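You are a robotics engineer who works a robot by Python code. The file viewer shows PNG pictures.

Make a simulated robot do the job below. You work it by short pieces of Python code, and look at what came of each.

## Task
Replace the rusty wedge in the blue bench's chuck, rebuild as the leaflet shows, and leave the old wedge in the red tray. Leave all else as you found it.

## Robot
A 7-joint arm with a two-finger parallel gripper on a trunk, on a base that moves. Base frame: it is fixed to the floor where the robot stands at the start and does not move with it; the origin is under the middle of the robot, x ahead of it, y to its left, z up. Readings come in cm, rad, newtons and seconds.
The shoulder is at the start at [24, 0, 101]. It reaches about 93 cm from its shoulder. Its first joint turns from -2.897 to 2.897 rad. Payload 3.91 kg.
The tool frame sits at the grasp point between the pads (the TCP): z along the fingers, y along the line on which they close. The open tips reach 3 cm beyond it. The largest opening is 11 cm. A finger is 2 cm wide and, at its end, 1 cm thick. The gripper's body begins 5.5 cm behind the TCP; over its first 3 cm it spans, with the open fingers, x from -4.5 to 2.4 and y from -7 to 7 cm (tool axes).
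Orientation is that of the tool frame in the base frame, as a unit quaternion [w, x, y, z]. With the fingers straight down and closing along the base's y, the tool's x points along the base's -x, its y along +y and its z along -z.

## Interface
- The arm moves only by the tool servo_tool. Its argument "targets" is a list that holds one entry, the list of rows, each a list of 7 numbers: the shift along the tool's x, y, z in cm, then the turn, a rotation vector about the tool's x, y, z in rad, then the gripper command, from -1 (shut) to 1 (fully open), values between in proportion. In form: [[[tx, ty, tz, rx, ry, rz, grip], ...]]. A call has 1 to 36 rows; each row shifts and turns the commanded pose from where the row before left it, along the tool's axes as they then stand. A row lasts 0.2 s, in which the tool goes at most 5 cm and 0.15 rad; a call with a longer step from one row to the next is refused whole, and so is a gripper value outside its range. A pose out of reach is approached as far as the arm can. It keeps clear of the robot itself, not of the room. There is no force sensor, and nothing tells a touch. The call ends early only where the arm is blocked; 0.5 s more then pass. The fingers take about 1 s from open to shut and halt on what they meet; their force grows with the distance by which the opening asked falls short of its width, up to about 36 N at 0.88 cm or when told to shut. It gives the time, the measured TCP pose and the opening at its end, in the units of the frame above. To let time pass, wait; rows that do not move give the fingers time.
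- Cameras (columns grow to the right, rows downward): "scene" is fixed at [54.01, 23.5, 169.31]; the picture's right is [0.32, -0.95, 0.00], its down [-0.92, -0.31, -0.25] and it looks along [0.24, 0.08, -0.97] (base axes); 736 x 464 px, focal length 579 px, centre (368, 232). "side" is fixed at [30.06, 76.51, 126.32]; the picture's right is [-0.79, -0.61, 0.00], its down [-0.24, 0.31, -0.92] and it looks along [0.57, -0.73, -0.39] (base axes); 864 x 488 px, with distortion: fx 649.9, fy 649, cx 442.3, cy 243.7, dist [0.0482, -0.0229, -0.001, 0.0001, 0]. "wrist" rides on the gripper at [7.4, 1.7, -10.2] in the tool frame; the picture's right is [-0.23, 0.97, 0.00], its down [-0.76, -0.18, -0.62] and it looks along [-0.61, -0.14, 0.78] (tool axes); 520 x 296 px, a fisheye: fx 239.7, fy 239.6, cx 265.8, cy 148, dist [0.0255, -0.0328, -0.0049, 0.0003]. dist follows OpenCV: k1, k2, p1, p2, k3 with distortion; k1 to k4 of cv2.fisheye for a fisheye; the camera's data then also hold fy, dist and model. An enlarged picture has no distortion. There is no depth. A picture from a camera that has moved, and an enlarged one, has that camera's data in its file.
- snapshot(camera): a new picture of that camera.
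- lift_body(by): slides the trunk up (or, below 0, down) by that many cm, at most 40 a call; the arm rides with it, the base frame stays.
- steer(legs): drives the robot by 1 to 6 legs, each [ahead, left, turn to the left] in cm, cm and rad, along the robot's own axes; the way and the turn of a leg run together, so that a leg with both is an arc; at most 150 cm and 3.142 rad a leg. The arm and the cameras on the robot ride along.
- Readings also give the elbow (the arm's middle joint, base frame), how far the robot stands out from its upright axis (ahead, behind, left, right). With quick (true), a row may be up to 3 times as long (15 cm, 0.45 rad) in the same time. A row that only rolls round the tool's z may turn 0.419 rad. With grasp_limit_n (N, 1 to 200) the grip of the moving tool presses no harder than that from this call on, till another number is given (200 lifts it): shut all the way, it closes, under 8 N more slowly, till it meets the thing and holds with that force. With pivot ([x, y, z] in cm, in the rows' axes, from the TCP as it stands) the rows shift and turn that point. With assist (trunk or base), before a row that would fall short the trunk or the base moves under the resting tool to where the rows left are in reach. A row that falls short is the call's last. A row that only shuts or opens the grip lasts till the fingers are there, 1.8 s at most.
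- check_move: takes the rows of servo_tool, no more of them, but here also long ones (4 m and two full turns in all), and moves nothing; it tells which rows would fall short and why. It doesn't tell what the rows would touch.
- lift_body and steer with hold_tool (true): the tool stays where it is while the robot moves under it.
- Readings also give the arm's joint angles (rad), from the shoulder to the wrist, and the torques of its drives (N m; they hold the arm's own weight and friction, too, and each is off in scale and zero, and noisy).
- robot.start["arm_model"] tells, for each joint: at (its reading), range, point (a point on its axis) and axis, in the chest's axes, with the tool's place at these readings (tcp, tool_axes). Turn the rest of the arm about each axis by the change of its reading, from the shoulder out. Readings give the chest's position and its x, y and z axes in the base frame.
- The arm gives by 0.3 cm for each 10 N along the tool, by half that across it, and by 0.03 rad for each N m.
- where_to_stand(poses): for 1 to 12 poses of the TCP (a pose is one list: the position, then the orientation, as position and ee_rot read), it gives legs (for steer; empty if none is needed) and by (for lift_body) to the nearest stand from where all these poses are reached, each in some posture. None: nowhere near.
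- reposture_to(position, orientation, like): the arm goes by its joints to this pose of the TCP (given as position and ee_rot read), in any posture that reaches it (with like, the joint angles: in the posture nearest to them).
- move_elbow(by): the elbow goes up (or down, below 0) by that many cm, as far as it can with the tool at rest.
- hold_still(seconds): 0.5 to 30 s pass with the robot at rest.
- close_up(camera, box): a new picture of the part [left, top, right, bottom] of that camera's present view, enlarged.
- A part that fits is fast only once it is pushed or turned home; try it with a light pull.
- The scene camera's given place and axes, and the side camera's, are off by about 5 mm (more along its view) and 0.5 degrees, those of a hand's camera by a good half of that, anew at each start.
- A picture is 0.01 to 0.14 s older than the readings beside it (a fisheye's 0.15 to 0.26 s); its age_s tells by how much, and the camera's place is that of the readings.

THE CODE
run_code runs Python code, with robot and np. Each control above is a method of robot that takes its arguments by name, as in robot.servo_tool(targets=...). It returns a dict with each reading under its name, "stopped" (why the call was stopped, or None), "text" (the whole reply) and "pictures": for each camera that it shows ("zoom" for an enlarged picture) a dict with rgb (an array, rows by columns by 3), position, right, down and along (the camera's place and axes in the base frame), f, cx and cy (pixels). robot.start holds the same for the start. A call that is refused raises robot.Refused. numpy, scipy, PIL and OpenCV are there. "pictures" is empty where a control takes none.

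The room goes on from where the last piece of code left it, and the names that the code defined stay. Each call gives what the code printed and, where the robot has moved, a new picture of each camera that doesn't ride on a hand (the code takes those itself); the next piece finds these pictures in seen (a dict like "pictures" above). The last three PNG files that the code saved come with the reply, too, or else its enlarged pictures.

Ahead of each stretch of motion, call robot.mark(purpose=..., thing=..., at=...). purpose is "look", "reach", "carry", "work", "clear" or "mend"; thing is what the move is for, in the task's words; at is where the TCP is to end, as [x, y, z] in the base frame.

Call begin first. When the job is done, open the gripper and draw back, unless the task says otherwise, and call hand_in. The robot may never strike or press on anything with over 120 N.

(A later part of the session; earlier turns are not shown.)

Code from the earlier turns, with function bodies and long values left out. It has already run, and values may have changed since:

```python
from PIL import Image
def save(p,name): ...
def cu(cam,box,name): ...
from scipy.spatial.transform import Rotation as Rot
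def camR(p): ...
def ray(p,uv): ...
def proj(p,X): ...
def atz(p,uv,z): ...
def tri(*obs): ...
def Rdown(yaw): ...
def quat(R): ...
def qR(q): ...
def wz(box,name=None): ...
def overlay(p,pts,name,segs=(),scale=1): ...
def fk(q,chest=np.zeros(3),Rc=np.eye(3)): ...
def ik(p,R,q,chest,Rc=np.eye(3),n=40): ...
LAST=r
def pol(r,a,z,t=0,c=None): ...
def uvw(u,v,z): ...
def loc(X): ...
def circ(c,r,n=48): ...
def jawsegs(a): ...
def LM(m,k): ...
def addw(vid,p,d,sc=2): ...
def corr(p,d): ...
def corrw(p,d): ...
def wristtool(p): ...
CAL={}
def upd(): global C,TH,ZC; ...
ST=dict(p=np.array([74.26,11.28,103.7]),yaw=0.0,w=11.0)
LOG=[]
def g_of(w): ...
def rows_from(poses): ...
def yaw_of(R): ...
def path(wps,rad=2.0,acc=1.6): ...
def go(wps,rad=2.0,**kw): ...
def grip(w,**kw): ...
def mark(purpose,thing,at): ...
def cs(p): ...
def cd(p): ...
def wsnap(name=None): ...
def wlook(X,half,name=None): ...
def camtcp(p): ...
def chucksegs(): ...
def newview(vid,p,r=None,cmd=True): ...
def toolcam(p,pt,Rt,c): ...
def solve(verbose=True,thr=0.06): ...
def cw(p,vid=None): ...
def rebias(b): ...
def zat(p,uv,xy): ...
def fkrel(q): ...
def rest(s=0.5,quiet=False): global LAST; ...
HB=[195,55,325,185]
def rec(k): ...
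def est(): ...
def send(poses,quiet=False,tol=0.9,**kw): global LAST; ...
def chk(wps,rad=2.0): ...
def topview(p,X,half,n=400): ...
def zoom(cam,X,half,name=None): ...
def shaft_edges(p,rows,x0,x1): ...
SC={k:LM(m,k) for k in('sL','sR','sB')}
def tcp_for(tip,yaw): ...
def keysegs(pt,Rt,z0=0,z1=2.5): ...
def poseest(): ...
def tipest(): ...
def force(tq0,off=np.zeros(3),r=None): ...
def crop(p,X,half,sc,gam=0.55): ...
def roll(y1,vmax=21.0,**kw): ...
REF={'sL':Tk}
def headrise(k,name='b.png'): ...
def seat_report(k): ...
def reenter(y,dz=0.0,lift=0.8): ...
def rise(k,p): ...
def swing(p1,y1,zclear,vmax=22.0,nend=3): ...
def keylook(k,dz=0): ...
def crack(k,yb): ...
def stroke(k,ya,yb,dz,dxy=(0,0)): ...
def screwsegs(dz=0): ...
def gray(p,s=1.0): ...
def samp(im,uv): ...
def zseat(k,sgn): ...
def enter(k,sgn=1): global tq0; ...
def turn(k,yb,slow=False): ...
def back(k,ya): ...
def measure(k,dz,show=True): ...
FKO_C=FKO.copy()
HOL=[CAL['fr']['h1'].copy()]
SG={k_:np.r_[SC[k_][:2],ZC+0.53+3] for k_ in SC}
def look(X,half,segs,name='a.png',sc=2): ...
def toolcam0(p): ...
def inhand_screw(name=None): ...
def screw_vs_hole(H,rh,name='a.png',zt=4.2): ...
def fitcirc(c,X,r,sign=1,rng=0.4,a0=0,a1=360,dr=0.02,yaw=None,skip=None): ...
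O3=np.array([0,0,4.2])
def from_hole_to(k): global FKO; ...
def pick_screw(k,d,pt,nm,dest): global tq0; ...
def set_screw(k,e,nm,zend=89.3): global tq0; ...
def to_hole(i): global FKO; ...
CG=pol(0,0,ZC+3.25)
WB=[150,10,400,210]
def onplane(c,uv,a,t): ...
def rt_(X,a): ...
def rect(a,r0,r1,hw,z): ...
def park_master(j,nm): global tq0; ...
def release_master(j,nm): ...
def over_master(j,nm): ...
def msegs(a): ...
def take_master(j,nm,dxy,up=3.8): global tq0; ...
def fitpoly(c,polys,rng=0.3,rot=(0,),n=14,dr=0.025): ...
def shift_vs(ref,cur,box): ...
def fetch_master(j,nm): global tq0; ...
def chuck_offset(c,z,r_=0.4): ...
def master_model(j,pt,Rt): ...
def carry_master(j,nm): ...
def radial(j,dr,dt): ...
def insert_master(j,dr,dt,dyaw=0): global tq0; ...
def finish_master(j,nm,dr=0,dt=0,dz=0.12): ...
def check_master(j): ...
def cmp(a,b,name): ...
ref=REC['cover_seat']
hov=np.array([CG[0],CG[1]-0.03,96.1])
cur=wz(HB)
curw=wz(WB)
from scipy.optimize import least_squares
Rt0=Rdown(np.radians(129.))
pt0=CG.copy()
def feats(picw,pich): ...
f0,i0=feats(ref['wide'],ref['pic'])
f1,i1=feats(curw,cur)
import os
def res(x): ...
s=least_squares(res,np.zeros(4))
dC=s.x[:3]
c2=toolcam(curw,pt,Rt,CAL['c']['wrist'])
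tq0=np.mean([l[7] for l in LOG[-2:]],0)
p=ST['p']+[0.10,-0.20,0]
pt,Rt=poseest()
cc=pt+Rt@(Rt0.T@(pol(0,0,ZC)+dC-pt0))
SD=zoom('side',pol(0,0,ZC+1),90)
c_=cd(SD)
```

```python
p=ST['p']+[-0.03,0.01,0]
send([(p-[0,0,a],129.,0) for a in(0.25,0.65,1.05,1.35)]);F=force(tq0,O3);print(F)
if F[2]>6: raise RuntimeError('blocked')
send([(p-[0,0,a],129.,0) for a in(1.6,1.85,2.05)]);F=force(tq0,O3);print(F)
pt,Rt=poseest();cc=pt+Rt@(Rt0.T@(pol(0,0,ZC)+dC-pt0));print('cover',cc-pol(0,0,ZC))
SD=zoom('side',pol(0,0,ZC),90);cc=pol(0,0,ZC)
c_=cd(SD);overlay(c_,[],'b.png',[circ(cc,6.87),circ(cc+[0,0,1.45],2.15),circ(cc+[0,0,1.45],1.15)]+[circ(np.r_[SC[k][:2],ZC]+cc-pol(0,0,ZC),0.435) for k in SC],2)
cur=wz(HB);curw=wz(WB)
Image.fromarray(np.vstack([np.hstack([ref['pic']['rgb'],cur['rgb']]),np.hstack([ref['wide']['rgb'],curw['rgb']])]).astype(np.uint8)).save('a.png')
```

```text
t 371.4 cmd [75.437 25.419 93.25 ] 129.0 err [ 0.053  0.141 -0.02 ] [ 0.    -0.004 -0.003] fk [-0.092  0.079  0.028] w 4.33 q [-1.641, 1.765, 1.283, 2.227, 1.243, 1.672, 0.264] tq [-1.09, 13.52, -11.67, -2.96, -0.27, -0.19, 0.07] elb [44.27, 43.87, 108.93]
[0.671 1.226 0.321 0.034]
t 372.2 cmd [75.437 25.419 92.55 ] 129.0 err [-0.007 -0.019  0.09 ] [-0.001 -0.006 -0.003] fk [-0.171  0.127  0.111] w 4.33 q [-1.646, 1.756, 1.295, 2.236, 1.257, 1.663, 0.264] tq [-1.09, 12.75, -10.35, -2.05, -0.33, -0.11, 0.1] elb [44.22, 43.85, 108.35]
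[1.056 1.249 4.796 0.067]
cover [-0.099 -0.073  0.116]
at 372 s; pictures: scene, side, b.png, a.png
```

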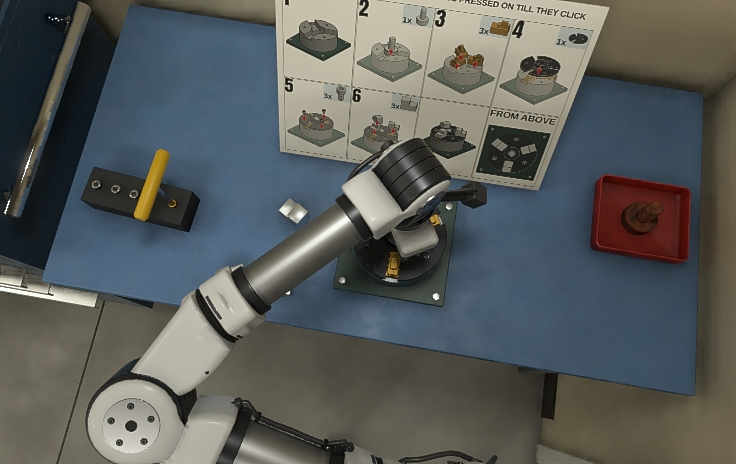

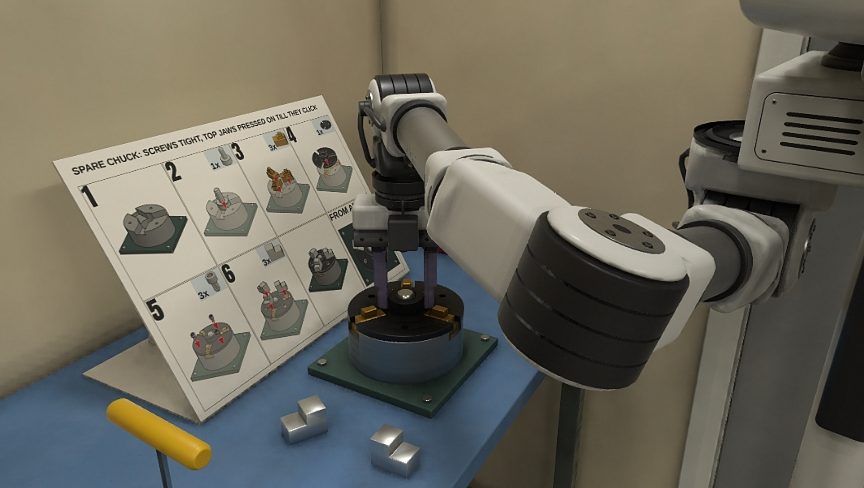

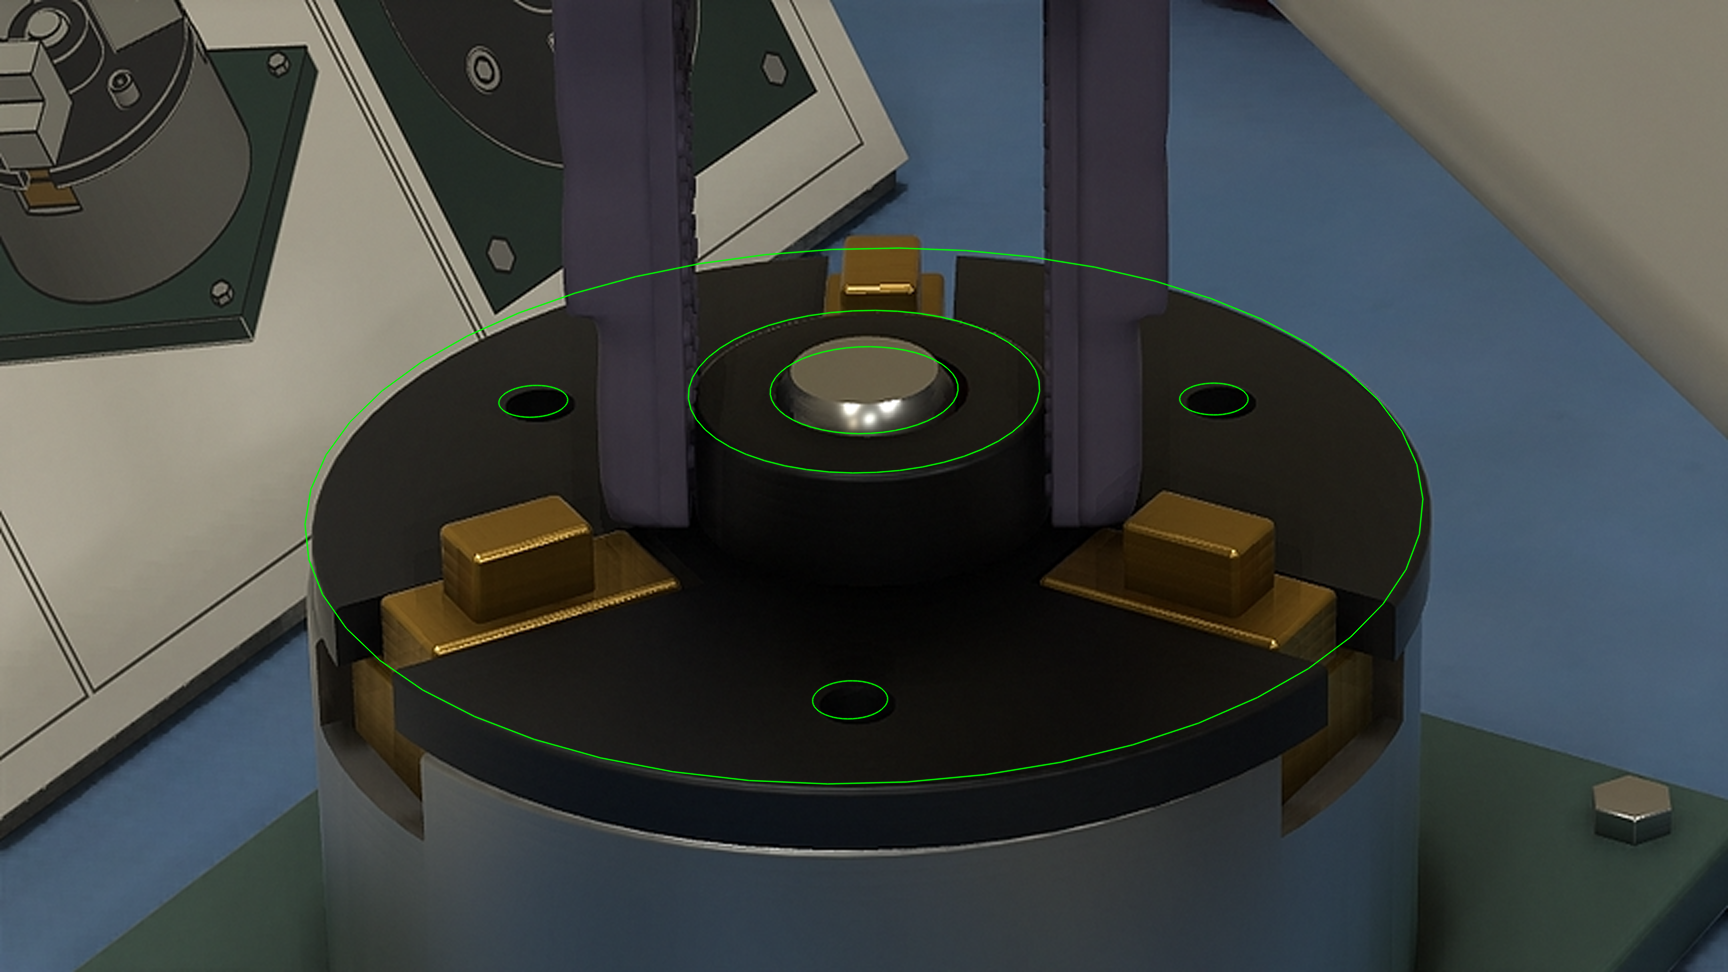

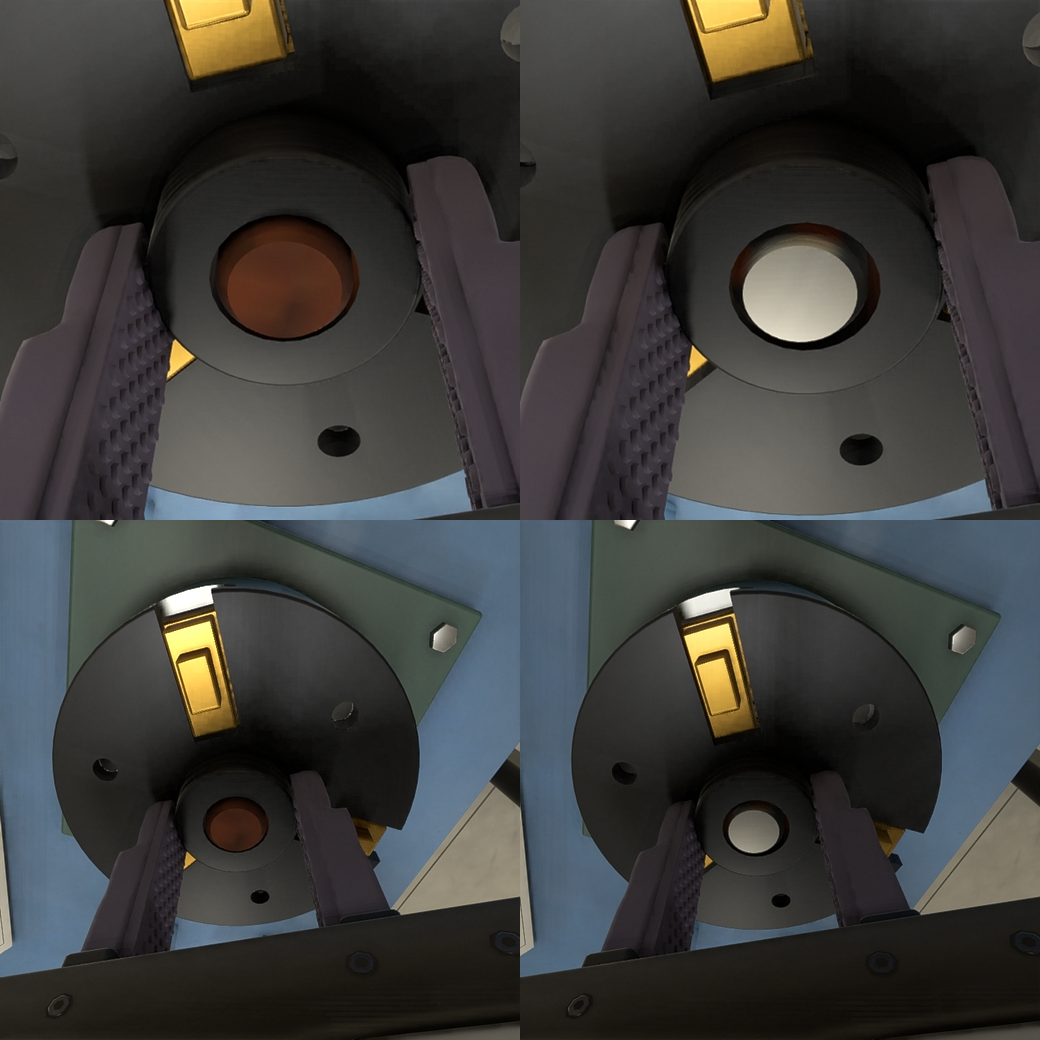

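```python
mark('work','cover',ST['p']+[0.11,0.1,0])
p=ST['p']+[0.11,0.10,0.0]
send([(p-[0.05,0.05,0],129.,0),(p,129.,0)]);F=force(tq0,O3);print(F)
def coverfit(show='b.png'):
    SD=zoom('side',pol(0,0,ZC),90);cc=pol(0,0,ZC)
    c_=cd(SD);overlay(c_,[],show,[circ(cc,6.87),circ(cc+[0,0,1.45],2.15),circ(cc+[0,0,1.45],1.15)]+[circ(np.r_[SC[k][:2],ZC],0.435) for k in SC],2)
    return SD
SD=coverfit()
cur=wz(HB);curw=wz(WB)
Image.fromarray(np.vstack([np.hstack([ref['pic']['rgb'],cur['rgb']]),np.hstack([ref['wide']['rgb'],curw['rgb']])]).astype(np.uint8)).save('a.png')
ims=[]
for k in SC:
    a=np.asarray(REF[k]['rgb']).astype(float);b=np.asarray(zoom('side',SC[k],16)['rgb']).astype(float)
    ims.append(np.hstack([(x/255)**0.55*255 for x in(a,b)]))
Image.fromarray(np.vstack(ims).astype(np.uint8)).save('c.png')
```

```text
t 372.9 cmd [75.547 25.519 92.55 ] 129.0 err [-0.057  0.231  0.01 ] [-0.002 -0.004 -0.003] fk [-0.2    0.124  0.1  ] w 4.33 q [-1.644, 1.756, 1.297, 2.231, 1.257, 1.665, 0.267] tq [-0.26, 14.04, -9.88, -3.72, -0.04, 0.1, -0.05] elb [44.51, 44.08, 108.46]
[ 1.018 -0.168  3.305 -0.085]
at 373 s; pictures: scene, side, b.png, a.png, c.png
```

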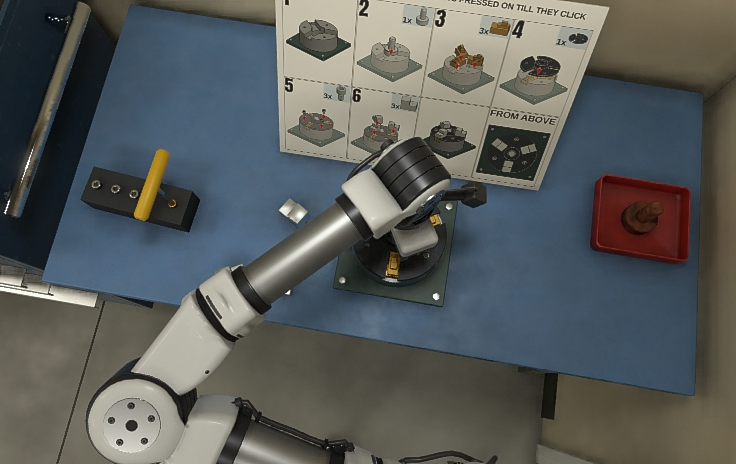

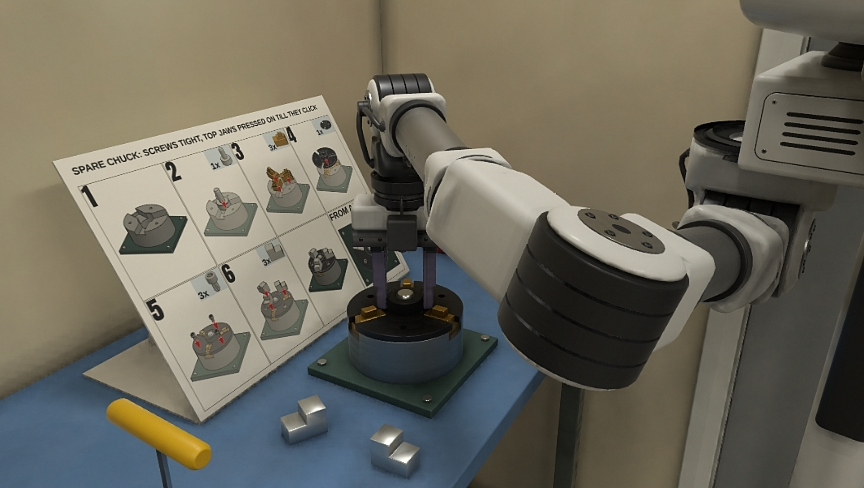

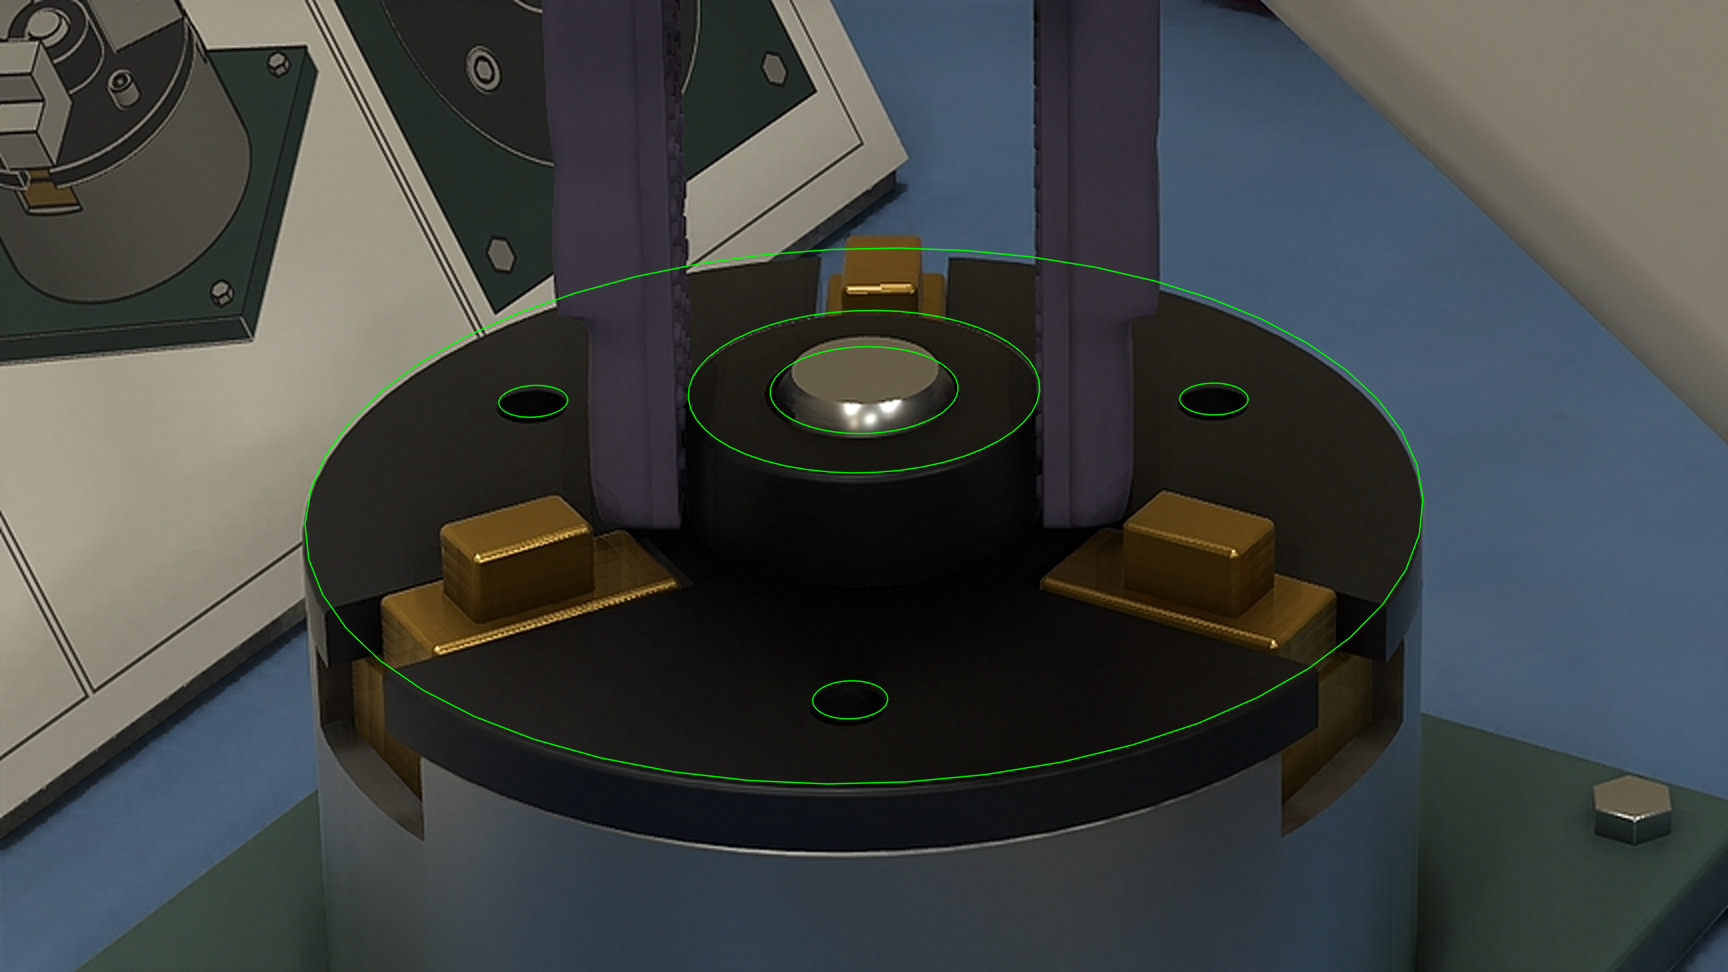

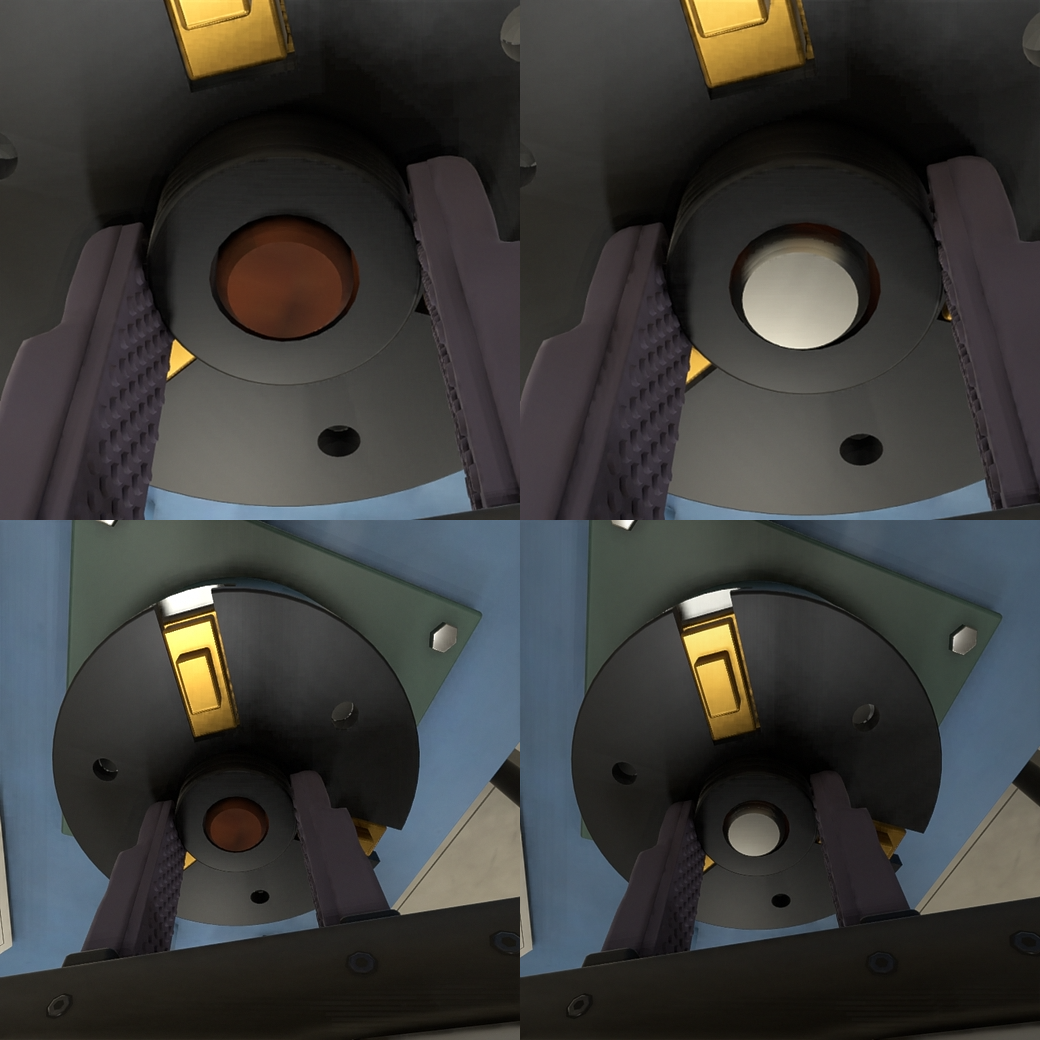

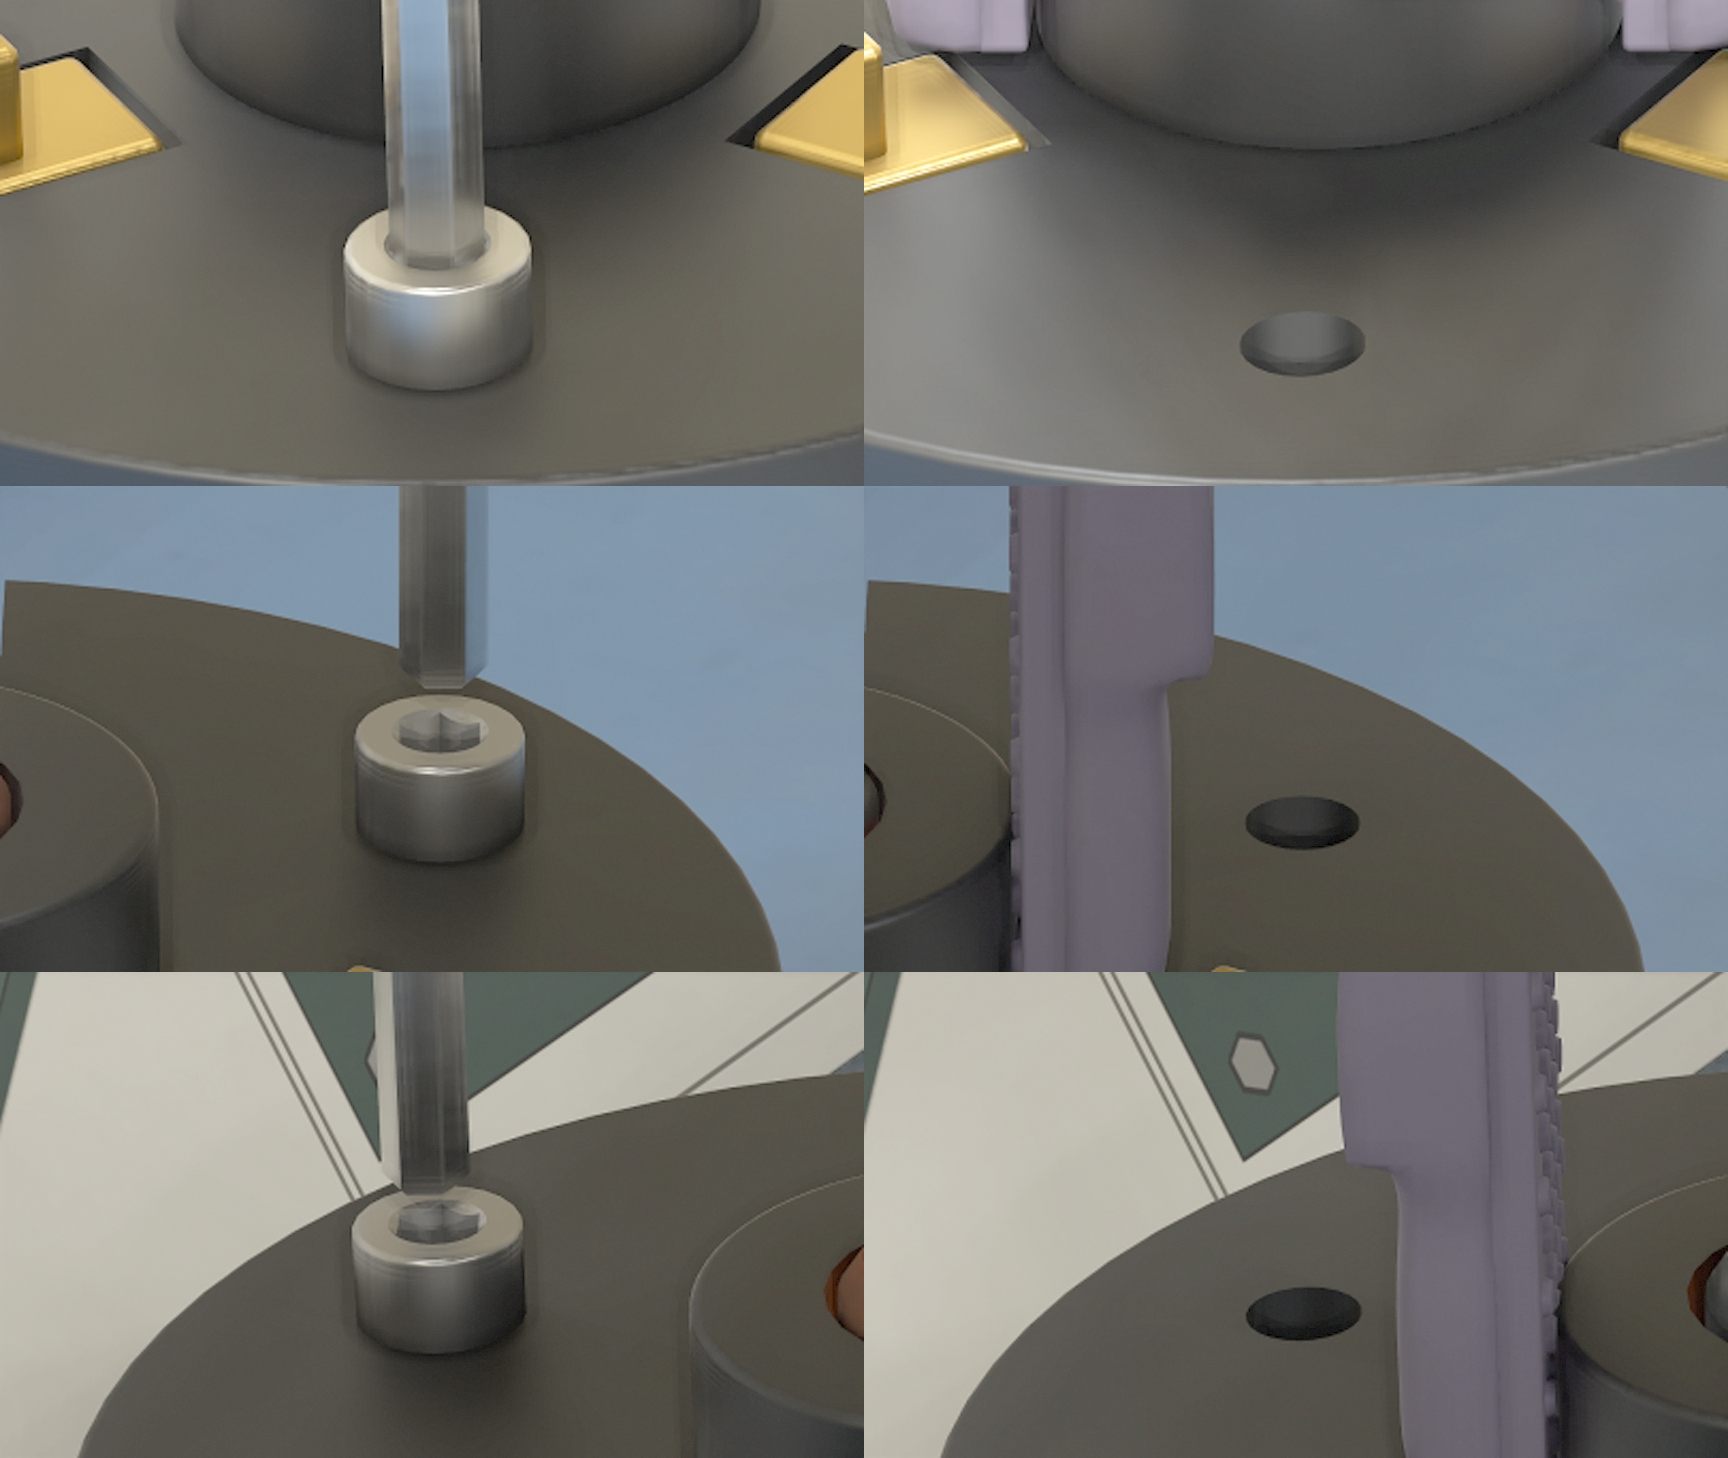

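```python
mark('clear','cover',ST['p']+[0,0,4])
grip(5.4,quiet=True)
p=ST['p'].copy();h=np.array([HOL[2][0]+0.08,HOL[2][1]+0.05,91.6])
mark('reach','cover screw',h-[0,0,2])
wps=[(p+[0,0,2.2],None,None,1.5),(p+[0,0.5,6],None,None,3.5),(np.array([72.5,44,103]),115,2.6,4.5),(np.r_[h[:2],103],94.9,None,4.5),(h+[0,0,1.2],None,None,3),(h,None,None,1.2)]
chk(wps,3.0)
go(wps,rad=3.0);rest();FKO=np.array([-0.05,0.03,0.05])
Hs=HOL[2]+[0,0,0.68]
c,pt,Rt=look(Hs,40,[circ(H_+[0,0,0.68],0.635) for H_ in HOL])
print(pt)
SD=coverfit()
```

```text
21 every row is in reach
t 378.4 cmd [68.548 71.238 91.6  ] 94.9 err [-0.038  0.262 -0.09 ] [-0.001  0.001  0.004] fk [-0.033  0.228 -0.212] w 2.61 q [-1.621, 1.709, 1.489, 0.846, 1.52, 1.724, 2.248] tq [-0.71, 22.69, -7.54, -0.27, -0.05, -0.17, -0.01] elb [45.28, 44.3, 106.44]
rest t 378.9 err [-0.058  0.252 -0.07 ] [-0.001  0.001  0.004] w 2.61 q [-1.621, 1.709, 1.489, 0.848, 1.52, 1.726, 2.248] tq [-0.79, 23.35, -7.32, -0.5, -0.02, -0.05, 0.04]
[68.475 71.408 91.52 ]
at 379 s; pictures: scene, side, a.png, b.png
```

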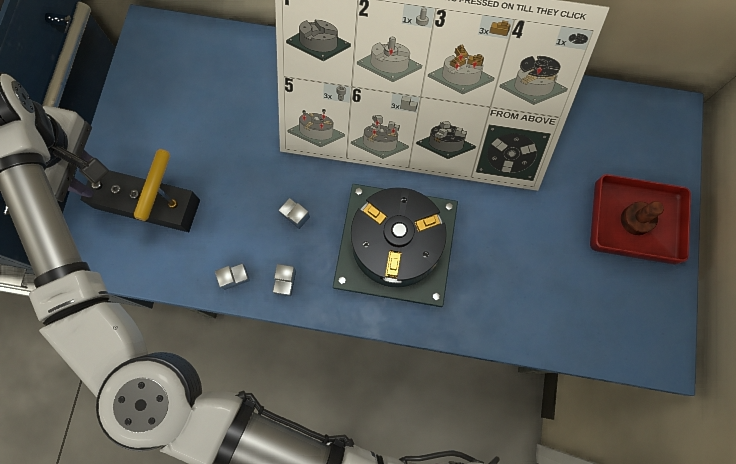

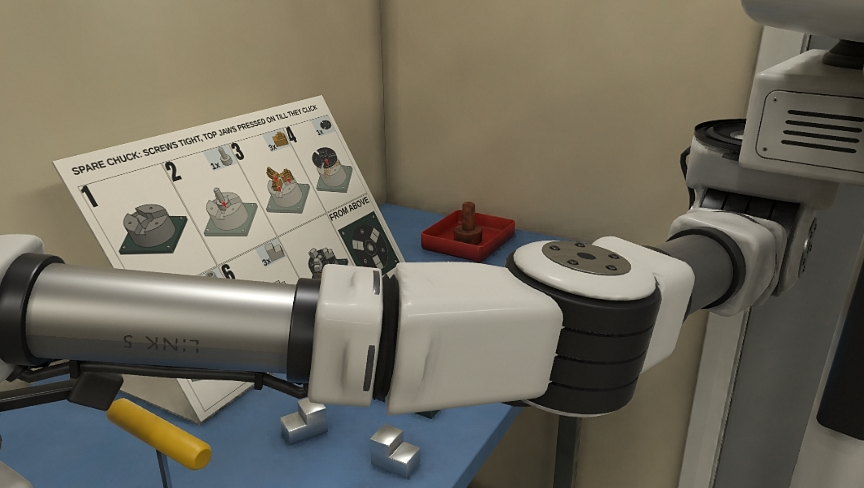

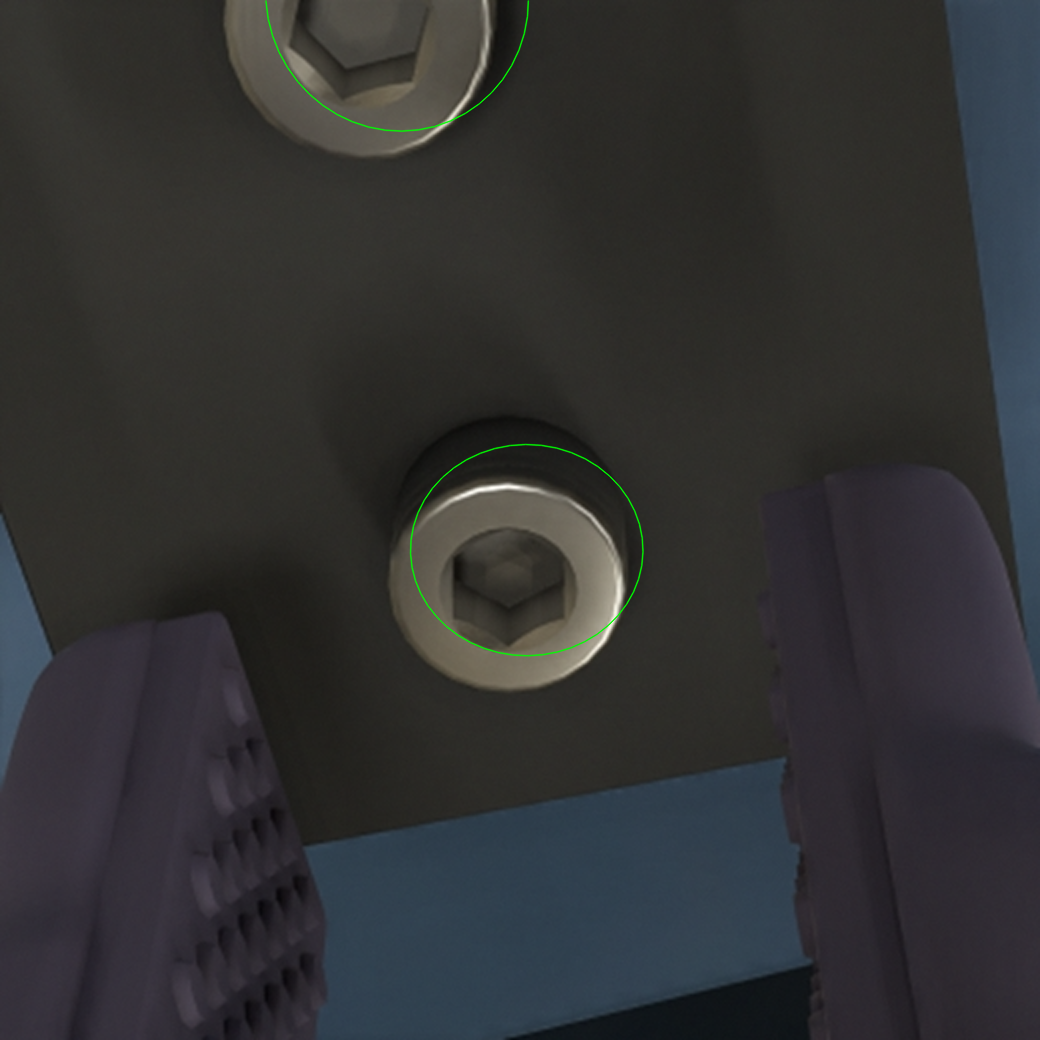

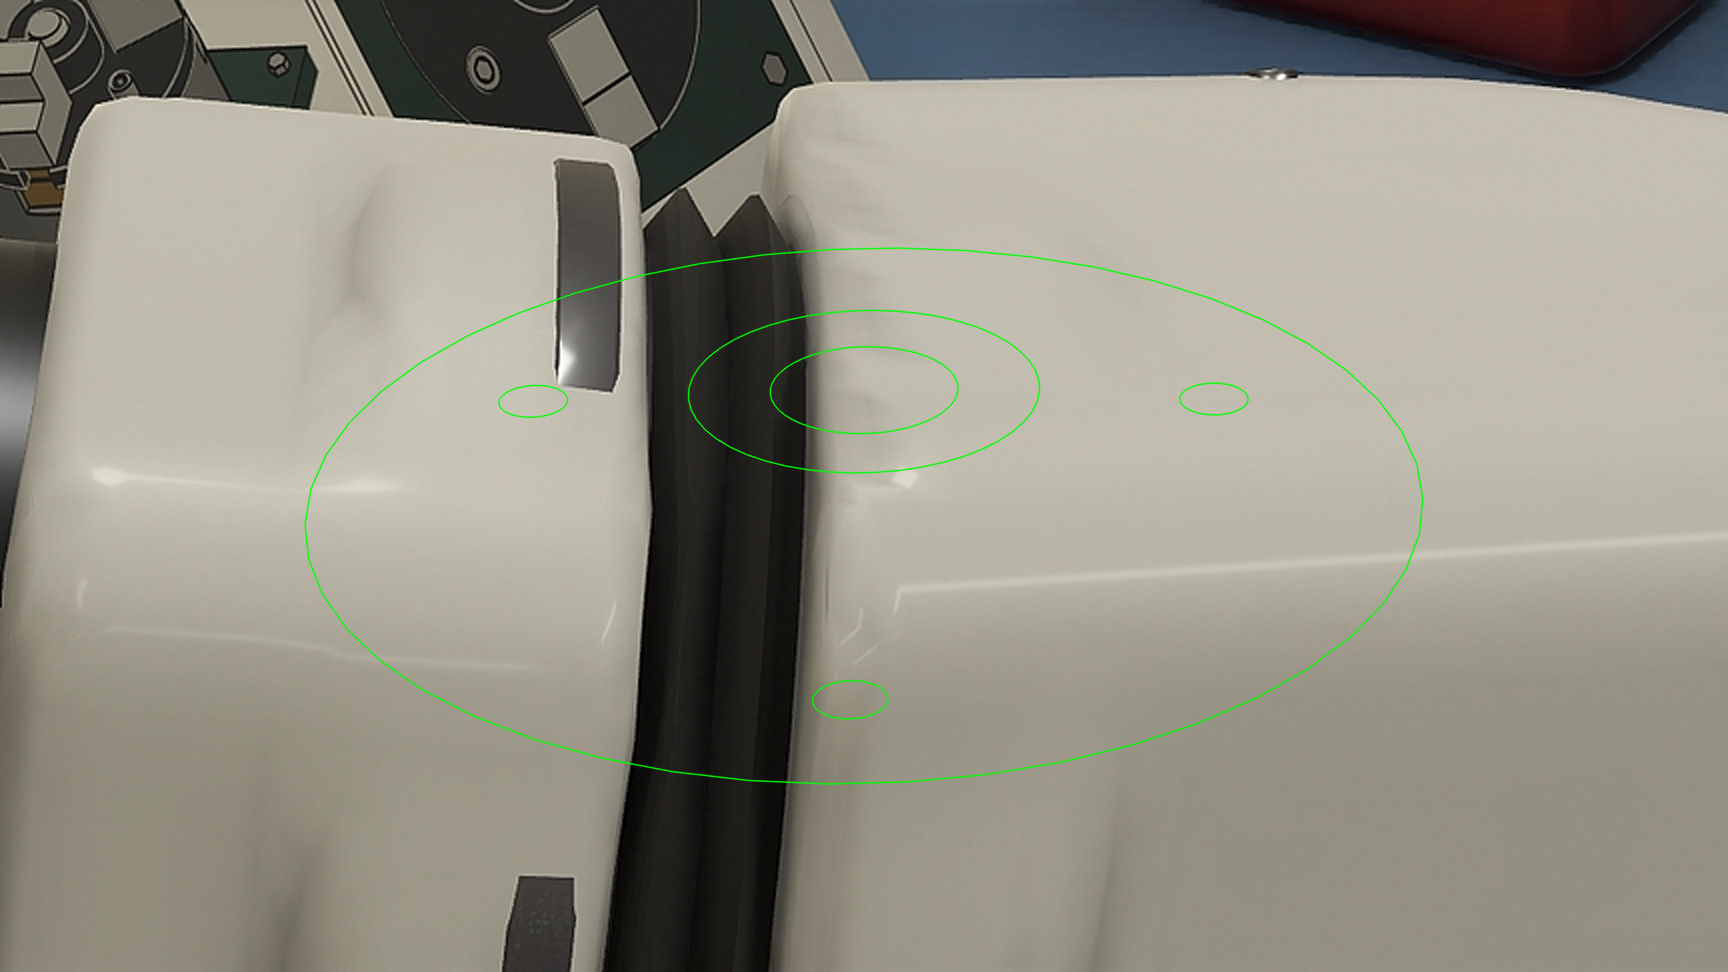

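```python
def headfit(Hs,name='a.png',hh=0.78):
    pt,Rt=poseest();W=wlook(Hs+[0,0,hh],26);c=toolcam(W,pt,Rt,CAL['c']['wrist'])
    Y,s=fitcirc(c,Hs+[0,0,hh],0.635,1,0.45,dr=0.025)
    Yb,sb=fitcirc(c,np.r_[Y[:2],Hs[2]],0.65,-1,0.25,-50,70,dr=0.03)
    overlay(c,[],name,[circ(Y,0.635),circ(Yb,0.65)],2)
    print('head',Y,round(s,2),'base',Yb,round(sb,2),'pt',pt,'d',Y-pt);return Y,pt
Y,pt=headfit(HOL[2])
zoom('scene',pol(0,0,ZC),50,'b.png')
```

```text
head [68.588 71.333 87.192] 0.92 base [68.593 71.323 86.412] 0.52 pt [68.475 71.408 91.52 ] d [ 0.113 -0.075 -4.328]
at 379 s; pictures: a.png, b.png
```

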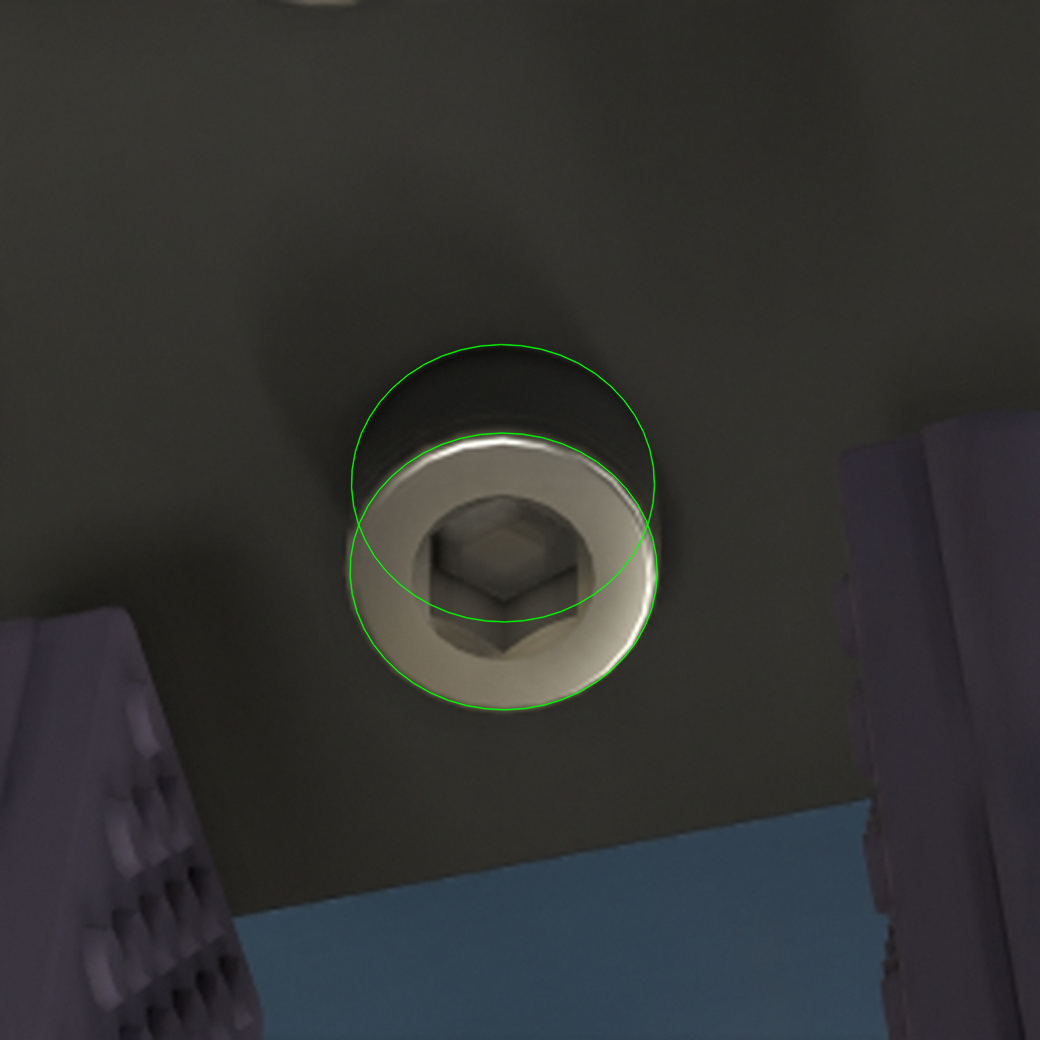

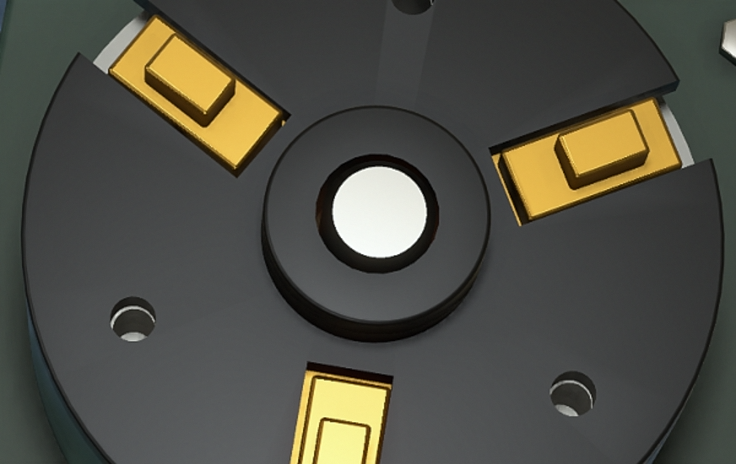

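```python
def pick_block(Y,pt,k,z=89.52):
    global tq0,FKO
    tq0=np.mean([l[7] for l in LOG[-2:]],0)
    ez=np.clip(pt[2]-ST['p'][2],-0.15,0.15)*0.8
    p=np.r_[ST['p'][:2]+(Y-pt)[:2]*0.8,z-ez]
    go([(p+[0,0,1],None,2.3,1.0),(p,None,2.1,0.8)],quiet=True);F=force(tq0,np.array([0,0,3.]));print('down',F,poseest()[0])
    grip(0,quiet=True);print('w',LAST['gripper_width'],force(tq0,np.array([0,0,3.])))
    if not 1.05<LAST['gripper_width']<1.4: raise RuntimeError('bad grip')
    A1=wz(HB);Image.fromarray(np.asarray(A1['rgb']).astype(np.uint8)).save('b.png')
    nm={'sR':'right','sB':'back','sL':'left'}[k]+' cover screw'
    mark('carry',nm,SG[k])
    h=np.r_[SC[k][:2]+[0.05,0.03],ZC+4.3+0.42]
    wps=[(p+[0,0,0.6],None,None,0.5),(p+[0,0,2.2],None,None,1.5),(np.r_[p[:2],103.5],None,None,4),(np.r_[h[:2]+[-1,12],103.0],None,None,4.5),(h+[0,0,3.5],None,None,3.5),(h+[0,0,1],None,None,2.0),(h,None,None,1.0)]
    go(wps,rad=3.0);rest();FKO=FKO_C.copy()
    if not 1.05<LAST['gripper_width']<1.4: raise RuntimeError('screw lost')
pick_block(Y,pt,'sR')
e=screw_vs_hole(np.r_[SC['sR'][:2],ZC],0.435)
zoom('side',SC['sR'],16,'c.png');print(poseest()[0])
```

```text
down [ 0.293 -0.151 -0.425  0.008] [68.498 71.428 89.476]
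w 1.2 [ 0.121 -0.074 -0.007  0.016]
t 385.9 cmd [73.627 21.007 94.238] 94.9 err [ 0.063  0.083 -0.038] [-0.001  0.001  0.002] fk [-0.004 -0.038 -0.085] w 1.16 q [-1.641, 1.895, 1.267, 2.316, 1.127, 1.562, 0.759] tq [-1.08, 11.03, -7.75, -3.43, 0.08, -0.21, -0.02] elb [44.4, 42.22, 113.47]
rest t 386.4 err [ 0.053  0.103 -0.038] [-0.001  0.001  0.002] w 1.16 q [-1.641, 1.895, 1.267, 2.316, 1.127, 1.562, 0.759] tq [-0.72, 11.75, -7.94, -3.73, -0.01, -0.1, 0.03]
in hand [0.174 0.015 4.2  ] 0.49 hole shift [-0.015  0.245  0.   ] 0.12 tip-hole [ 0.084 -0.367  0.473]
[73.653 21.034 94.192]
at 386 s; pictures: scene, side, b.png, a.png, c.png
```

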